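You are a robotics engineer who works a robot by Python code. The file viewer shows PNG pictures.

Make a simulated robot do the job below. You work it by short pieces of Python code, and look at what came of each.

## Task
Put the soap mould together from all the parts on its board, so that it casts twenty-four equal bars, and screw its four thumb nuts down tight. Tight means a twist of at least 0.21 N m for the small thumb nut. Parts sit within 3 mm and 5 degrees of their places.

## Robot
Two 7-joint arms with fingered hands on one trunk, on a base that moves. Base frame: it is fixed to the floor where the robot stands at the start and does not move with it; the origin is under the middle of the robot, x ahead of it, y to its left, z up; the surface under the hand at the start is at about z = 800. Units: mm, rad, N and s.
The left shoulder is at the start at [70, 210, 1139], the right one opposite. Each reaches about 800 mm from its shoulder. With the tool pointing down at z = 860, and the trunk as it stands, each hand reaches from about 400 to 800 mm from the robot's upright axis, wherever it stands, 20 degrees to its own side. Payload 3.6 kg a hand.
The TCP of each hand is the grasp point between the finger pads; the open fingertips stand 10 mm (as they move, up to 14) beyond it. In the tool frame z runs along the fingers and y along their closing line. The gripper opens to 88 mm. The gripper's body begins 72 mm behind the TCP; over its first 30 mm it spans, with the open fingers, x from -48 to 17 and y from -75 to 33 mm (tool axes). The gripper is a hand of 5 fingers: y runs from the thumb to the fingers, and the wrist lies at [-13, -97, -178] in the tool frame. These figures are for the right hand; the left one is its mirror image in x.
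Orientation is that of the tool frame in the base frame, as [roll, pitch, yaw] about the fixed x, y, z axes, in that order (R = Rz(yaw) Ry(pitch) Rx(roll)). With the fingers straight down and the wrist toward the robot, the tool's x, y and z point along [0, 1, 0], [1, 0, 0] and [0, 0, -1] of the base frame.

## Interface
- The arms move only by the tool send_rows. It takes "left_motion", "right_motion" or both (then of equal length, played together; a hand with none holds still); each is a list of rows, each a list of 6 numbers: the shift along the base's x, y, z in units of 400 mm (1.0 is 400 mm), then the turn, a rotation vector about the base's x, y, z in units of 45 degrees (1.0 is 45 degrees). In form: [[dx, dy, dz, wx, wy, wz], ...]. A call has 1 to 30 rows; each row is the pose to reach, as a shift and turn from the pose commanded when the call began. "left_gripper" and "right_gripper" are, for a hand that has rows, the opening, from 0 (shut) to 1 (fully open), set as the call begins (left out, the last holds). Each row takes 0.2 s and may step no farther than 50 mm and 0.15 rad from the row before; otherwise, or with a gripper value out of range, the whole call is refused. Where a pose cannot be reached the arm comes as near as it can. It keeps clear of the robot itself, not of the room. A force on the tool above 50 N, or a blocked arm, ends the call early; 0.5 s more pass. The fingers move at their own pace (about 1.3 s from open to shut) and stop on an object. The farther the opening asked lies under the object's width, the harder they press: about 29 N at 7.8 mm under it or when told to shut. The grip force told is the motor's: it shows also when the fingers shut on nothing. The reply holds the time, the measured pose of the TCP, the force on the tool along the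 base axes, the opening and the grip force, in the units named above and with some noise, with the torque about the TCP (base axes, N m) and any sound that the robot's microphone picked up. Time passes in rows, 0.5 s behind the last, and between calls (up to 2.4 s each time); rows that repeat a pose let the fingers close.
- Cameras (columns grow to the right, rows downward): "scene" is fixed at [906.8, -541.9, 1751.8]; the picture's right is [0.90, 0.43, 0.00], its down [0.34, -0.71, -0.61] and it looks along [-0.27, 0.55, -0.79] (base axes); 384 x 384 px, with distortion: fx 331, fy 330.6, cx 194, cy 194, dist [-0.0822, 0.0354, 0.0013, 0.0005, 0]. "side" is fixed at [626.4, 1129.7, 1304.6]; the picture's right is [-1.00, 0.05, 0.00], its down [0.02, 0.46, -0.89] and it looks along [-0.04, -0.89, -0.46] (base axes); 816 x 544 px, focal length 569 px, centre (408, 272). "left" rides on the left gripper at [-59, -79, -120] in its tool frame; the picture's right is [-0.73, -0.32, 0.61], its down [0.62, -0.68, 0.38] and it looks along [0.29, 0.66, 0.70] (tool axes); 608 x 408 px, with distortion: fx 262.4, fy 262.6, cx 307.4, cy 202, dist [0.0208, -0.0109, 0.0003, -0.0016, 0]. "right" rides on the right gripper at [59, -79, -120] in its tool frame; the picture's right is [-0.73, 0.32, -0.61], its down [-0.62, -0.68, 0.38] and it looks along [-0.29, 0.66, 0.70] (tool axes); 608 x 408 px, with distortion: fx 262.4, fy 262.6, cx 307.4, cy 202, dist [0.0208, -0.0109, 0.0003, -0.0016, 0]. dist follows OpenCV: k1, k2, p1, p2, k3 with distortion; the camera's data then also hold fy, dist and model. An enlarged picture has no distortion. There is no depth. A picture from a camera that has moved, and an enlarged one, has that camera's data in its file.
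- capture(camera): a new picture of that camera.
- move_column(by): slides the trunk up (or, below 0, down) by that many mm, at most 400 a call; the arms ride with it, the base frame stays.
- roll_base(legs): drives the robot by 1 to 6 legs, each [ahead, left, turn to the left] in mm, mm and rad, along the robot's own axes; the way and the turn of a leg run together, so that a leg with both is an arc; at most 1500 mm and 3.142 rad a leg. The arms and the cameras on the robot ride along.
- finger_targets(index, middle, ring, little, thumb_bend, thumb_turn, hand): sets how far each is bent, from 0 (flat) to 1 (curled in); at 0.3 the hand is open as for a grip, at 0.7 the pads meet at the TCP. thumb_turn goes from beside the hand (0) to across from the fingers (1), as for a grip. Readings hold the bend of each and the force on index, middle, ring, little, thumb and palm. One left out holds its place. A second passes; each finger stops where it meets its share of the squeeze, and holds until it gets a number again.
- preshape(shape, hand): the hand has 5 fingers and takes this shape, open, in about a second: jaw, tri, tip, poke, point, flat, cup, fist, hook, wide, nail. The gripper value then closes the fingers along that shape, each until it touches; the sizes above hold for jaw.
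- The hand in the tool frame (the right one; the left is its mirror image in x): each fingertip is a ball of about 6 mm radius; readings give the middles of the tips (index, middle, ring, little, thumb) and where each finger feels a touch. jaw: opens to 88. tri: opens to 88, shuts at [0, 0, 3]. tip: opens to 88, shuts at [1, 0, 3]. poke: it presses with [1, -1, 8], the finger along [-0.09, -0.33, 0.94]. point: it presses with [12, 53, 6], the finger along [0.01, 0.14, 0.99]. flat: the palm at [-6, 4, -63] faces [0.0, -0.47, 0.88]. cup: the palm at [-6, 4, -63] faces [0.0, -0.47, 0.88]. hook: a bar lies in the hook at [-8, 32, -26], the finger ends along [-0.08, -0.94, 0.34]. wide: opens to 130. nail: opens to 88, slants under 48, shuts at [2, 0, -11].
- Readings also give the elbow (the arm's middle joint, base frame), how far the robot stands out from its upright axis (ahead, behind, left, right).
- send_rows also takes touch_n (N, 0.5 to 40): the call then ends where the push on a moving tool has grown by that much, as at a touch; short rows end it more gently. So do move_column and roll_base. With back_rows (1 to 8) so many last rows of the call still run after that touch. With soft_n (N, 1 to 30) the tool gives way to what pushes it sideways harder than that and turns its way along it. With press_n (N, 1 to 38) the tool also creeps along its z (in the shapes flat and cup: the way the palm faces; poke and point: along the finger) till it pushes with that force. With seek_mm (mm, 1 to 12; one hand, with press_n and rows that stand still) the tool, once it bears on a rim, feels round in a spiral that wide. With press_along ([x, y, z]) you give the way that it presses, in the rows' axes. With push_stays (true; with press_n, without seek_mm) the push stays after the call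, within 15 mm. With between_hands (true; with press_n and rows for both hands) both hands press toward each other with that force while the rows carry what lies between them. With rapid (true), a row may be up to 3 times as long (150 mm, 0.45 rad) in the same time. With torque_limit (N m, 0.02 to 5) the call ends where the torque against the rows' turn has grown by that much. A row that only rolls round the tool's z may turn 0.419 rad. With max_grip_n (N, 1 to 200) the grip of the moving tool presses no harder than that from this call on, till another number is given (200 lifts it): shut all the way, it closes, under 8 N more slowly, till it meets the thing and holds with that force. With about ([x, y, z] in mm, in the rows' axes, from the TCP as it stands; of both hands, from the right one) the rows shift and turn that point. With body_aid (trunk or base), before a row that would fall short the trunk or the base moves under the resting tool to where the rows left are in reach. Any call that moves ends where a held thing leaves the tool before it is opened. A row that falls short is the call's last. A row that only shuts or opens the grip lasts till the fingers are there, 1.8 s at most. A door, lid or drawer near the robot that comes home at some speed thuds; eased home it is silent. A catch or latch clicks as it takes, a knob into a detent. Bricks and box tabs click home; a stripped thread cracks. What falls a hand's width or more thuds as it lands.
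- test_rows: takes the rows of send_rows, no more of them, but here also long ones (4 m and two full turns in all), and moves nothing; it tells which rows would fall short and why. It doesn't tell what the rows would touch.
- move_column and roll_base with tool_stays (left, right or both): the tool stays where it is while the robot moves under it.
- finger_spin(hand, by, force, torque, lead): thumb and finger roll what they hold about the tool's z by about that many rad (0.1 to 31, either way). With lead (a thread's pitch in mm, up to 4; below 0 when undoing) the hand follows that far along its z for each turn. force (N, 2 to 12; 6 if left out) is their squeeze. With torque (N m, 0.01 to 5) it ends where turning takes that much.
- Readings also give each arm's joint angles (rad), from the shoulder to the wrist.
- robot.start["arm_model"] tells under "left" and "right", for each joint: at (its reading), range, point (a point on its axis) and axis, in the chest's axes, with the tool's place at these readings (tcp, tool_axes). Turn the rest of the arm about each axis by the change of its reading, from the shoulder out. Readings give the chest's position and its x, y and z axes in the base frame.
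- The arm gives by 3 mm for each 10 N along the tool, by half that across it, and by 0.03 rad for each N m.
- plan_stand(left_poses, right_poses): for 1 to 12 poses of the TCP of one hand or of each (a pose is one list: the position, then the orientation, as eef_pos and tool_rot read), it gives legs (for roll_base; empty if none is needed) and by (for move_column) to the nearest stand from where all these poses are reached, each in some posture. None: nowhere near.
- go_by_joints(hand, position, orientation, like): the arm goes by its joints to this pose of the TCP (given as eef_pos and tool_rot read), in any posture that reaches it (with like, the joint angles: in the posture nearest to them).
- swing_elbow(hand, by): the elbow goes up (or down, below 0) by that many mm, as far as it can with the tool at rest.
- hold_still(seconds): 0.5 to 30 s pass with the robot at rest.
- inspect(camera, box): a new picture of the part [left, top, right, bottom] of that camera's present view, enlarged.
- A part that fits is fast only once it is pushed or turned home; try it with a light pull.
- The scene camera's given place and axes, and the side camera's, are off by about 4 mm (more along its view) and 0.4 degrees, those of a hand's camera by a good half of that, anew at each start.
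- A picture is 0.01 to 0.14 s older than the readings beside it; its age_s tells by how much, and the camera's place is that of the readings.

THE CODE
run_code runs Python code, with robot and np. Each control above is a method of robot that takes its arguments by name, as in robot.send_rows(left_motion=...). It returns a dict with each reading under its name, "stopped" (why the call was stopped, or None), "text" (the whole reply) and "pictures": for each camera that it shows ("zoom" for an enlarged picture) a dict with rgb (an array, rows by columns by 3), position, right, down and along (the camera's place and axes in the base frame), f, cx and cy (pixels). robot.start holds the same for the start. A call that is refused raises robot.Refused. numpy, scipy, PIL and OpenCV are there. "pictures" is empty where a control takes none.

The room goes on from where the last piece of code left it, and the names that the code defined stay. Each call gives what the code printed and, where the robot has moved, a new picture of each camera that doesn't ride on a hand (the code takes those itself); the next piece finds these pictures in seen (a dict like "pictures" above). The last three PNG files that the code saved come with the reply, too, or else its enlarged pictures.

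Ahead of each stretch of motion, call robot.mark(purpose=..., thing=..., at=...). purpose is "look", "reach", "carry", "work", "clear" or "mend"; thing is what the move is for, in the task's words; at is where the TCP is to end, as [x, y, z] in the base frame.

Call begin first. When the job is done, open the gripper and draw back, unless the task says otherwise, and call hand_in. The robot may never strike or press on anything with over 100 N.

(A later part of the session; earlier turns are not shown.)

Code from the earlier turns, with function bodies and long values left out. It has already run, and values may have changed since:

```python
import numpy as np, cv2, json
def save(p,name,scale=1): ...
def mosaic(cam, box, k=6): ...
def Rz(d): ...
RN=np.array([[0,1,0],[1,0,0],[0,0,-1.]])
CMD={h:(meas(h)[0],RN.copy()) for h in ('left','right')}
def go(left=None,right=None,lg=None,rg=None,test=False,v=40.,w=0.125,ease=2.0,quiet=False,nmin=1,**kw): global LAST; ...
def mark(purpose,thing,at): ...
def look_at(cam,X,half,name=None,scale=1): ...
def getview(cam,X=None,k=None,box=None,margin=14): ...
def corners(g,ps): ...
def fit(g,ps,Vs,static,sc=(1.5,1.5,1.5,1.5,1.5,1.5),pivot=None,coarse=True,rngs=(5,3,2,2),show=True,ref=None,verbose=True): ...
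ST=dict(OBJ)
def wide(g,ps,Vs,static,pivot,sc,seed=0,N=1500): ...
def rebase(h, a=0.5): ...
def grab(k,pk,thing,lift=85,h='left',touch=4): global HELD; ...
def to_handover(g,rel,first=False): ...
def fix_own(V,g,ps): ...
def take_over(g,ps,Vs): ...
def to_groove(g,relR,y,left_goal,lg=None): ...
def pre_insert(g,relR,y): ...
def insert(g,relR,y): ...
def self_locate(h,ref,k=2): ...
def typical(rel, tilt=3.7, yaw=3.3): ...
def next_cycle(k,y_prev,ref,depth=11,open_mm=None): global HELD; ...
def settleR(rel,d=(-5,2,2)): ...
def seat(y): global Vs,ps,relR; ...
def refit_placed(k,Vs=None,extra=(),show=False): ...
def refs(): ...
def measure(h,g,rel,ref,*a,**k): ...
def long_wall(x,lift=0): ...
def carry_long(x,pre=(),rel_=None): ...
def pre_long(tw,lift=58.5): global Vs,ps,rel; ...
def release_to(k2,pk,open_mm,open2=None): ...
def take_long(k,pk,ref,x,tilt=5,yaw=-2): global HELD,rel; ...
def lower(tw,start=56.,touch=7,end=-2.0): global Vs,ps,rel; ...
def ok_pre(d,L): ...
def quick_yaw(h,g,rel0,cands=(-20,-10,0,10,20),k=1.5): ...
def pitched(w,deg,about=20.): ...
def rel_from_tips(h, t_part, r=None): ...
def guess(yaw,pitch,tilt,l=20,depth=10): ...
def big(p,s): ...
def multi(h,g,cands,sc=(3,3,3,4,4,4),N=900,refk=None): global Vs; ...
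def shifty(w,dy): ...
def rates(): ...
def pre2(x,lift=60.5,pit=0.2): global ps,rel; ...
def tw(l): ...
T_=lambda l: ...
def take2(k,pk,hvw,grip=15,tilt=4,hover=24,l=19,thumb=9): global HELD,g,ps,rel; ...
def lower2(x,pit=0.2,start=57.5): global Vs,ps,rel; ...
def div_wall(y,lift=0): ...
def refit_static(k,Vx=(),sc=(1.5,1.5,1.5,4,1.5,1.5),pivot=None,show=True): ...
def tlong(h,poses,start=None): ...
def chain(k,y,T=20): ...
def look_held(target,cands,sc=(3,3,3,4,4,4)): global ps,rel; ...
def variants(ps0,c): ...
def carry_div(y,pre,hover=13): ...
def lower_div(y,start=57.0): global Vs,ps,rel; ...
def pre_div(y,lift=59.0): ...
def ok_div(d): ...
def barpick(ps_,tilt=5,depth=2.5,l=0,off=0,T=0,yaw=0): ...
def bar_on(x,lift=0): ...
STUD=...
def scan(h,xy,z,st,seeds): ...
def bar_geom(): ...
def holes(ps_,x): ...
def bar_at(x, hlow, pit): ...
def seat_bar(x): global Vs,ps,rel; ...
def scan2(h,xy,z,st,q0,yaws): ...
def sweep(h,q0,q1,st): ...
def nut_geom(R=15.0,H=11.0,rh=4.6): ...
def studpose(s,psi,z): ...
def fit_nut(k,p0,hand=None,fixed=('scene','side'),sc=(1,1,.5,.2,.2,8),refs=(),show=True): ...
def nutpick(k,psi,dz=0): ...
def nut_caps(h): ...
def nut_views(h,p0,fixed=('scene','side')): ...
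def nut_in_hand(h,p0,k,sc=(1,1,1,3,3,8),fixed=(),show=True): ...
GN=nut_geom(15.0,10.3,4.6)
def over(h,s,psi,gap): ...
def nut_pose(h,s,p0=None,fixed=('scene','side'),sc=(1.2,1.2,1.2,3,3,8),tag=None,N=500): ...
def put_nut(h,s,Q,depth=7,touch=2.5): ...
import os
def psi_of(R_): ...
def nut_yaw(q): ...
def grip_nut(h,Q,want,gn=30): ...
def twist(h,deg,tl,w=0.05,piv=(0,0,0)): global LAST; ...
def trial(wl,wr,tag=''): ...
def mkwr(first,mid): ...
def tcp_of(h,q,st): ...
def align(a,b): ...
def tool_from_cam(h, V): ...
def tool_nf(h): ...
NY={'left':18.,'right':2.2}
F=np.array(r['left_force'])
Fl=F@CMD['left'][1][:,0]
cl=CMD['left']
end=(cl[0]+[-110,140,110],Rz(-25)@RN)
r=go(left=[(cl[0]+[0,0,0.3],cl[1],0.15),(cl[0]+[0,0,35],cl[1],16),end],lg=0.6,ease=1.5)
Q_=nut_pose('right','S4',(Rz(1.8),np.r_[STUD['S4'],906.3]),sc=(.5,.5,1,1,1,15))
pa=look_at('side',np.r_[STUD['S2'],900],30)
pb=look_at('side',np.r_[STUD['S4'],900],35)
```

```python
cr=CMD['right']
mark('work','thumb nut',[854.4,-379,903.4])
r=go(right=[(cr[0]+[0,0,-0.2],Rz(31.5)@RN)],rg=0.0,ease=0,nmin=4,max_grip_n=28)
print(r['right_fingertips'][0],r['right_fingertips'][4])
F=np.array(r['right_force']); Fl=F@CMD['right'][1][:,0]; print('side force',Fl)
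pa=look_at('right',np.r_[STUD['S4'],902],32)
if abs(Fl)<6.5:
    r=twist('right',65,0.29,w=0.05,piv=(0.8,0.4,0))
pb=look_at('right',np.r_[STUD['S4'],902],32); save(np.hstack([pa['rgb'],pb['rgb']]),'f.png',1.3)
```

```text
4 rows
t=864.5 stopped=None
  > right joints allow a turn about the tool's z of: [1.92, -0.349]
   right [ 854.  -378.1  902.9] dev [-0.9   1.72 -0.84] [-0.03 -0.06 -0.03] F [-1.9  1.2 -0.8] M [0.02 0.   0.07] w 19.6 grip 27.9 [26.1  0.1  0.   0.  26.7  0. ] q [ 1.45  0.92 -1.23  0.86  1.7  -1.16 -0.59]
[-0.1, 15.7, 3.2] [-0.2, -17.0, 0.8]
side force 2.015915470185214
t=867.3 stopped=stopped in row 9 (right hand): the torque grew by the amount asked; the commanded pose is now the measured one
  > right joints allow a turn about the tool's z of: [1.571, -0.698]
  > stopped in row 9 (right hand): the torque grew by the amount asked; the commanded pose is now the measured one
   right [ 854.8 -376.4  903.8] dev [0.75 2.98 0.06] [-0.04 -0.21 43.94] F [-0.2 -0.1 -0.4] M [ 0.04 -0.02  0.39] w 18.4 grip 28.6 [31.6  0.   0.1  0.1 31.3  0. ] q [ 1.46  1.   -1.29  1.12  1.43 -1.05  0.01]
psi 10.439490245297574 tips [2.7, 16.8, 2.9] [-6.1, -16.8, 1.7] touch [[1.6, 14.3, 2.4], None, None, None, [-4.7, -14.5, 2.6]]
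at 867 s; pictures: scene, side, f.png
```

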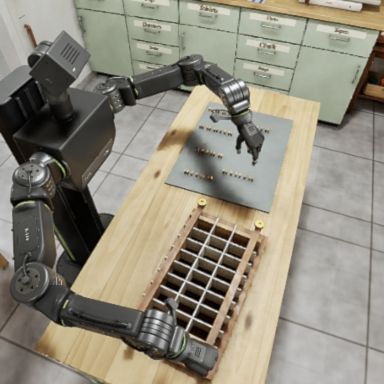

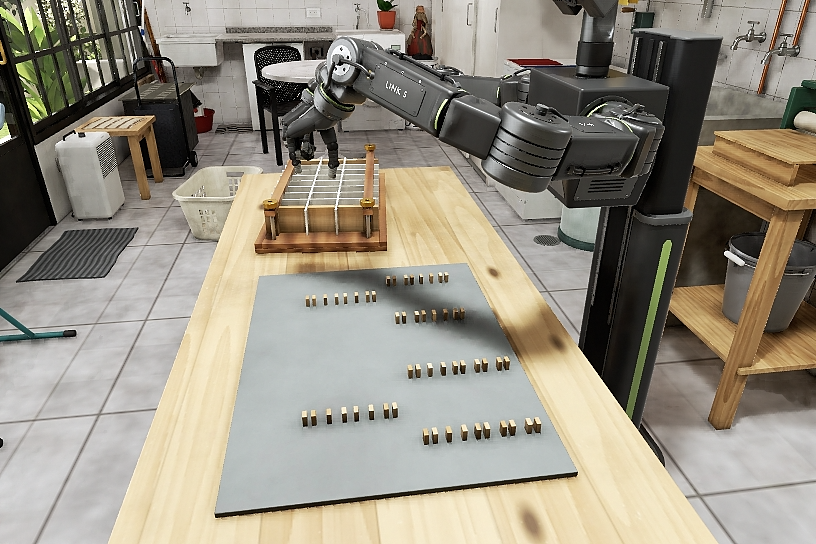

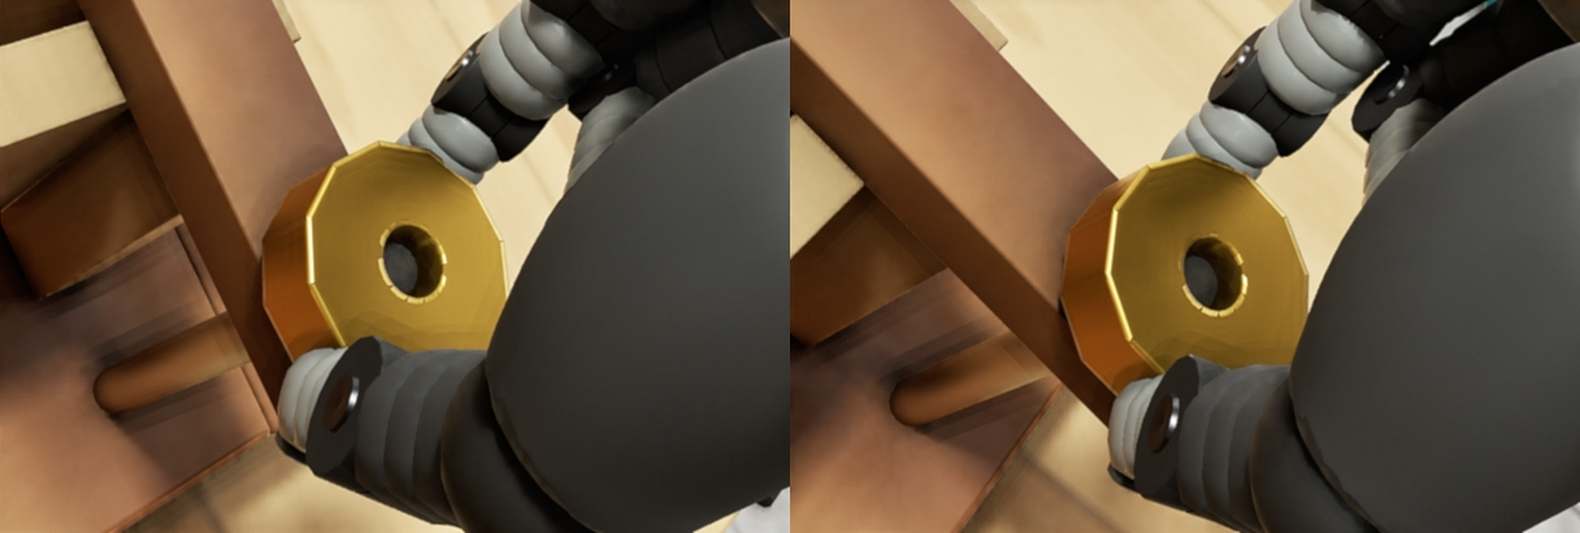

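```python
cr=CMD['right']; cl=CMD['left']
endr=(np.array([735,-500,1010.]),Rz(10)@RN); endl=(np.array([680,290,1030.]),Rz(-25)@RN)
wr=[(cr[0]+[0,0,0.3],cr[1],0.15),(cr[0]+[0,0,35],cr[1],16),endr]
trial([endl],wr)
mark('clear','thumb nut',endr[0])
r=go(left=[endl],right=wr,lg=0.8,rg=0.8,ease=1.5)
```

```text
11 every row is in reach
11 rows
t=870.1 stopped=None
  > left joints allow a turn about the tool's z of: [0.873, -1.571]
  > right joints allow a turn about the tool's z of: [0.698, -0.349]
   left [ 678.9  292.1 1031.1] dev [-1.1  2.1  1.1] [ 0.    0.41 -0.26] F [ 0.  -0.3 -0.1] M [0.02 0.   0.01] w 69.4 grip 0.0 [0.1 0.  0.  0.  0.  0.1] q [ 1.83  1.07 -1.44  1.75  1.66 -1.28  0.19]
   right [ 733.7 -501.4 1010.5] dev [-1.3 -1.4  0.5] [-0.04 -0.1  -0.08] F [-0.4  0.3  0.7] M [0.01 0.01 0.01] w 73.3 grip 0.1 [0.  0.  0.  0.  0.  0.1] q [ 1.63  1.38 -1.2   1.28  1.57 -1.35 -0.19]
at 870 s; pictures: scene, side
```

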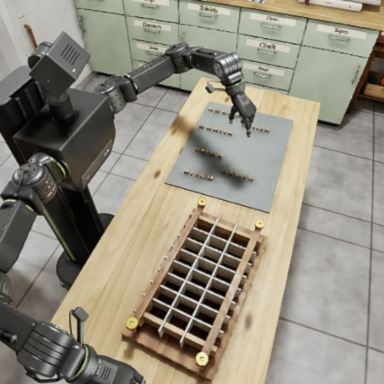

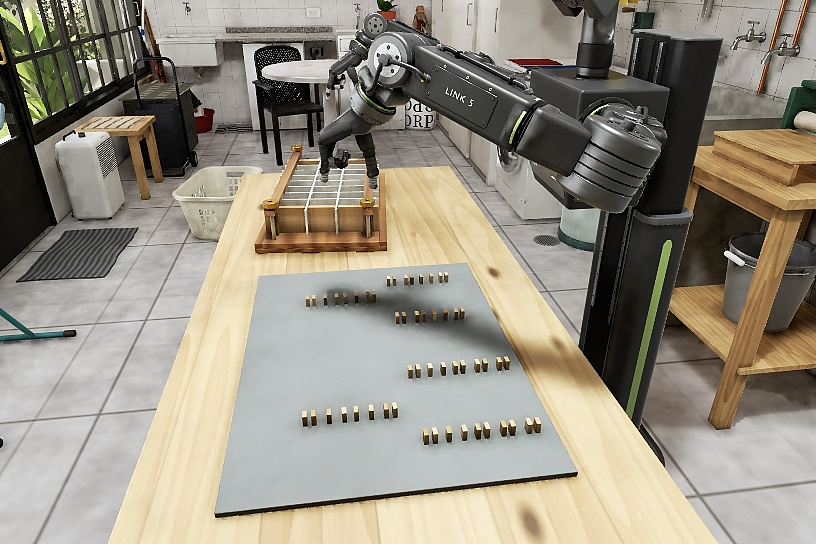

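```python
for s in ('S1','S2','S3','S4'):
    p0=(Rz(10),np.r_[STUD[s],906.4]); ST.pop('n'+s,None)
    V=[getview(c,corners(GN,p0),k=6,margin=20) for c in ('scene','side')]
    if s in('S3','S4'): V.append(getview('right',box=[0,0,608,408],k=3))
    others=list(ST.values()); best=None
    for y0 in (0,10,20):
        q,c=wide(GN,(Rz(y0),p0[1]),V[:2],others,p0[1],(1,1,1,1,1,6),N=300)
        if best is None or c<best[0]: best=(c,q)
    q=fit(GN,best[1],V[:2],others,pivot=best[1][1],sc=(1,1,1,1,1,5),coarse=False,show=False,ref=[])
    print(s,q[1]-p0[1],np.degrees(q[0][:2,2]),nut_yaw(q)%30)
for k in ('b1','b2','base','n4','f2','L1','L2','L3','L4'):
    try: refit_static(k,sc=(1,1,1,1,.5,.5),show=False)
    except Exception as e: print(k,e)
p=mosaic('scene',[110,185,285,384],6); save(p,'a.png')
p=mosaic('side',[245,135,400,262],6); save(p,'b.png',1.3)
p=robot.capture(camera='right')['pictures']['right']; save(p,'c.png',2)
```

```text
fit: [('scene', 106, 106, 0.28), ('side', 106, 106, 0.35)] sd [0.2  0.27 0.16 0.82 1.05 4.49] own []
S1 [0.07 0.11 0.24] [ 0.97 -0.77] 13.249782851382628
fit: [('scene', 106, 106, 0.28), ('side', 106, 106, 0.26)] sd [0.19 0.25 0.15 0.79 1.01 4.24] own []
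S2 [0.04 0.06 0.27] [ 0.44 -0.67] 22.850226814166337
fit: [('scene', 108, 108, 0.55)] sd [0.82 0.59 2.74 2.16 2.16 4.66] own []
S3 [-0.27 -0.15  0.  ] [-0.53  0.99] 9.540786630040076
fit: [('scene', 112, 117, 0.8), ('side', 105, 106, 0.36)] sd [0.2  0.25 0.2  1.05 1.18 4.23] own []
S4 [ 0.07 -0.36 -0.12] [ 0.85 -0.69] 28.805884999690623
fit: [('scene', 552, 618, 0.51), ('side', 568, 617, 0.36)] sd [0.44 0.38 0.17 0.06 0.54 0.03] own []
b1 cost 0.42 [-0.57 -0.38 -0.14  0.99 -0.15 -0.1 ] [ 1.41 -0.16 90.19] [ 854.66 -166.79  891.38]
fit: [('scene', 551, 615, 0.32), ('side', 192, 248, 0.39)] sd [0.69 0.47 0.68 0.2  0.79 0.07] own []
b2 cost 0.46 [ 0.86  1.02 -0.26  0.15 -0.21 -0.22] [-0.2  -0.2  90.02] [ 659.12 -166.31  891.16]
base 'H'
fit: [('scene', 328, 356, 0.13), ('side', 72, 76, 0.18)] sd [0.33 2.09 0.21 1.02 0.16 0.09] own []
n4 cost 0.21 [-0.27  0.27  0.08 -0.16  0.03 -0.1 ] [179.79  -0.02   0.13] [ 757.44 -339.14  811.8 ]
fit: [('scene', 335, 349, 0.12), ('side', 344, 367, 0.12)] sd [0.18 1.38 0.08 0.67 0.08 0.11] own []
f2 cost 0.20 [ 0.25  0.83  0.06 -0.52  0.04 -0.06] [178.92  -0.01   0.2 ] [756.68   3.84 811.98]
fit: [('scene', 519, 593, 0.16), ('side', 361, 389, 0.21)] sd [0.18 0.29 0.32 0.15 0.21 0.03] own []
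L1 cost 0.27 [ 0.12  0.32  0.33 -0.03 -0.06 -0.07] [-0.03 -0.06 90.09] [ 725.85 -166.73  879.55]
fit: [('scene', 123, 199, 0.42), ('side', 89, 93, 0.51)] sd [0.81 1.53 3.07 1.19 0.65 0.24] own []
L2 cost 0.47 [ 0.27  0.26  0.08  0.04 -0.32 -0.07] [ 0.05 -0.33 89.94] [ 659.64 -167.11  879.25]
fit: [('side', 68, 77, 0.26)] sd [0.96 4.39 4.27 1.39 0.75 0.16] own []
L3 cost 0.31 [ 0.31  0.11  0.28 -0.17  0.21  0.11] [-0.15  0.2  90.16] [ 853.99 -165.95  879.72]
fit: [('scene', 494, 597, 0.17), ('side', 321, 330, 0.17)] sd [0.16 0.34 0.29 0.14 0.2  0.03] own []
L4 cost 0.22 [ 0.68  0.06 -0.03  0.13 -0.01 -0.13] [-0.   -0.04 90.09] [ 787.9  -166.54  879.37]
at 870 s; pictures: a.png, b.png, c.png
```

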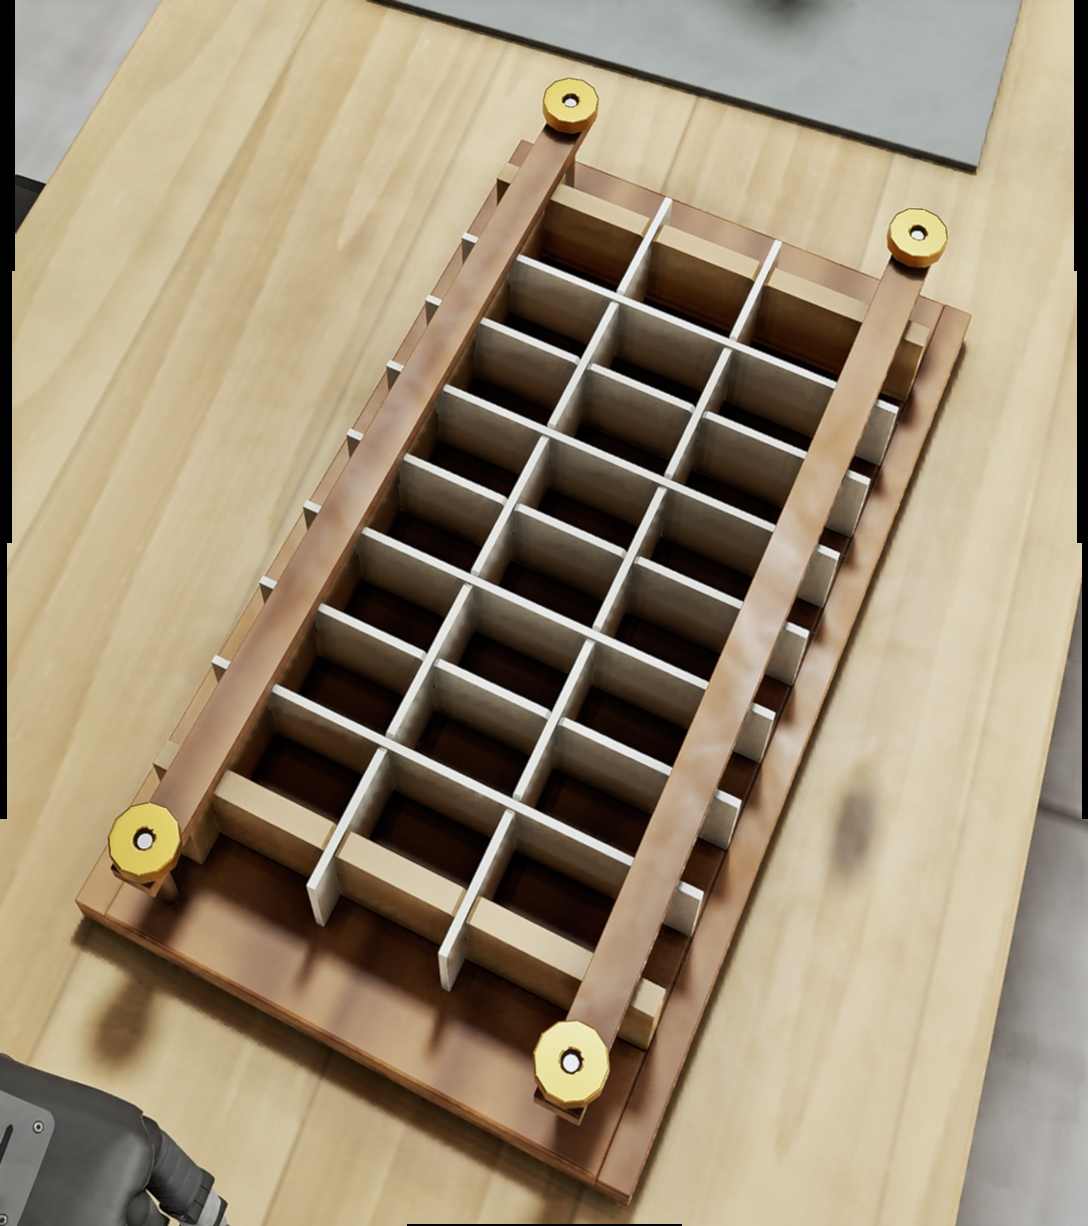

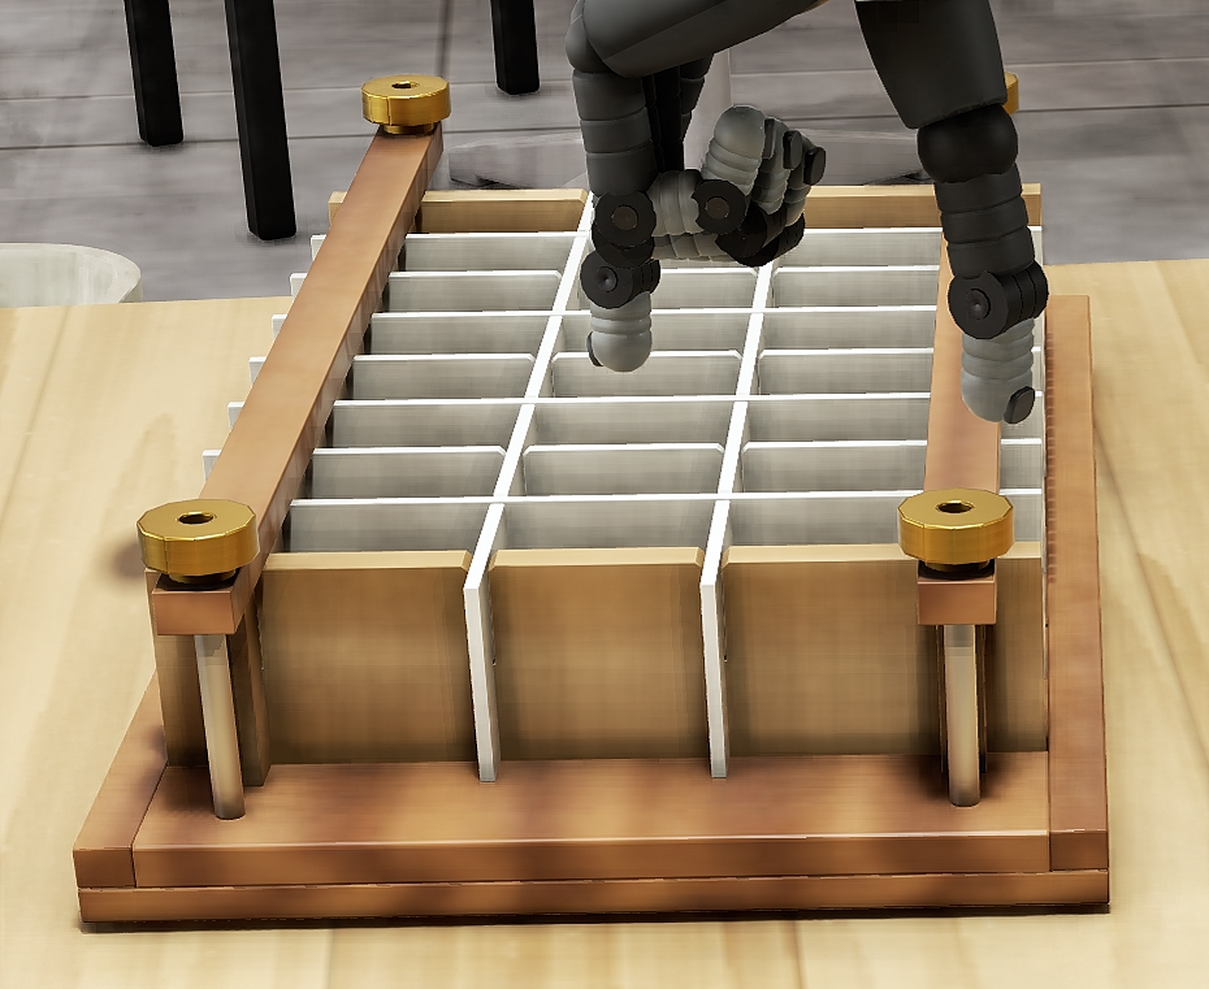

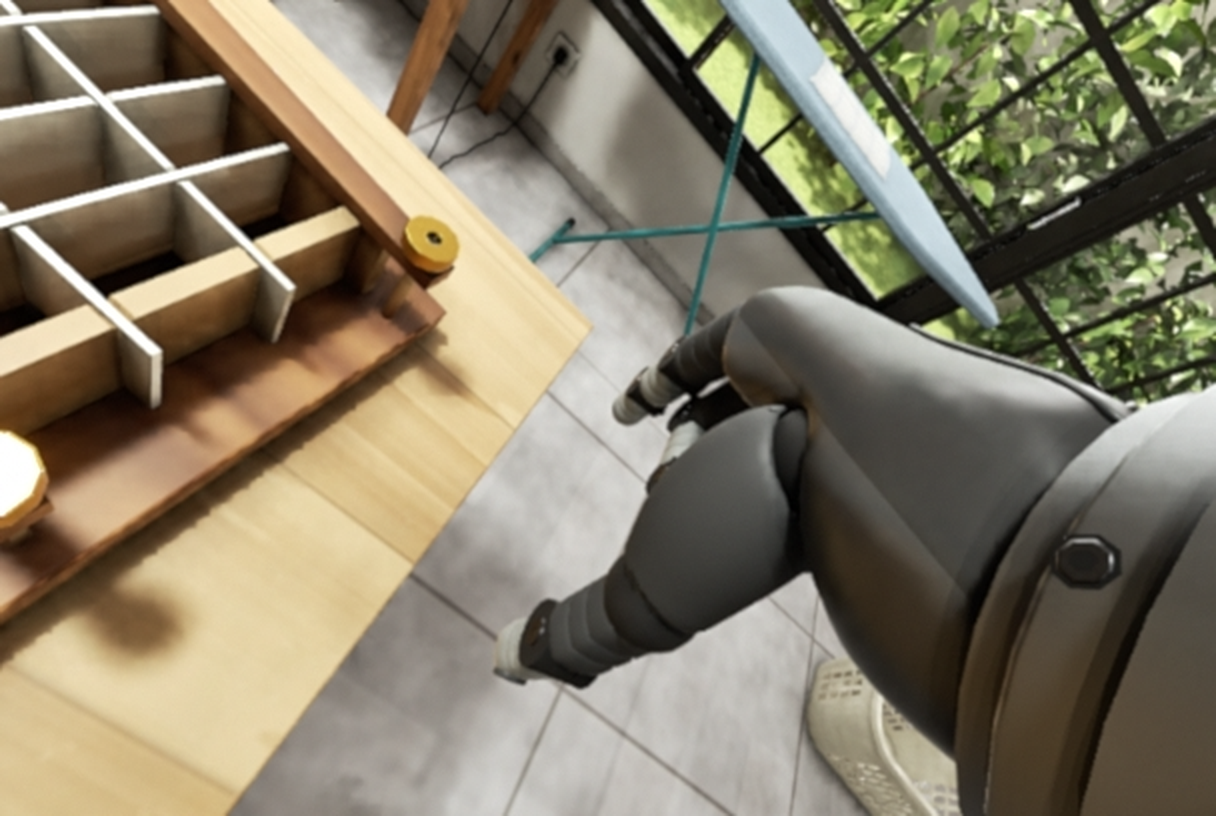

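Request:
hand_in()

```text
Handed in.
```

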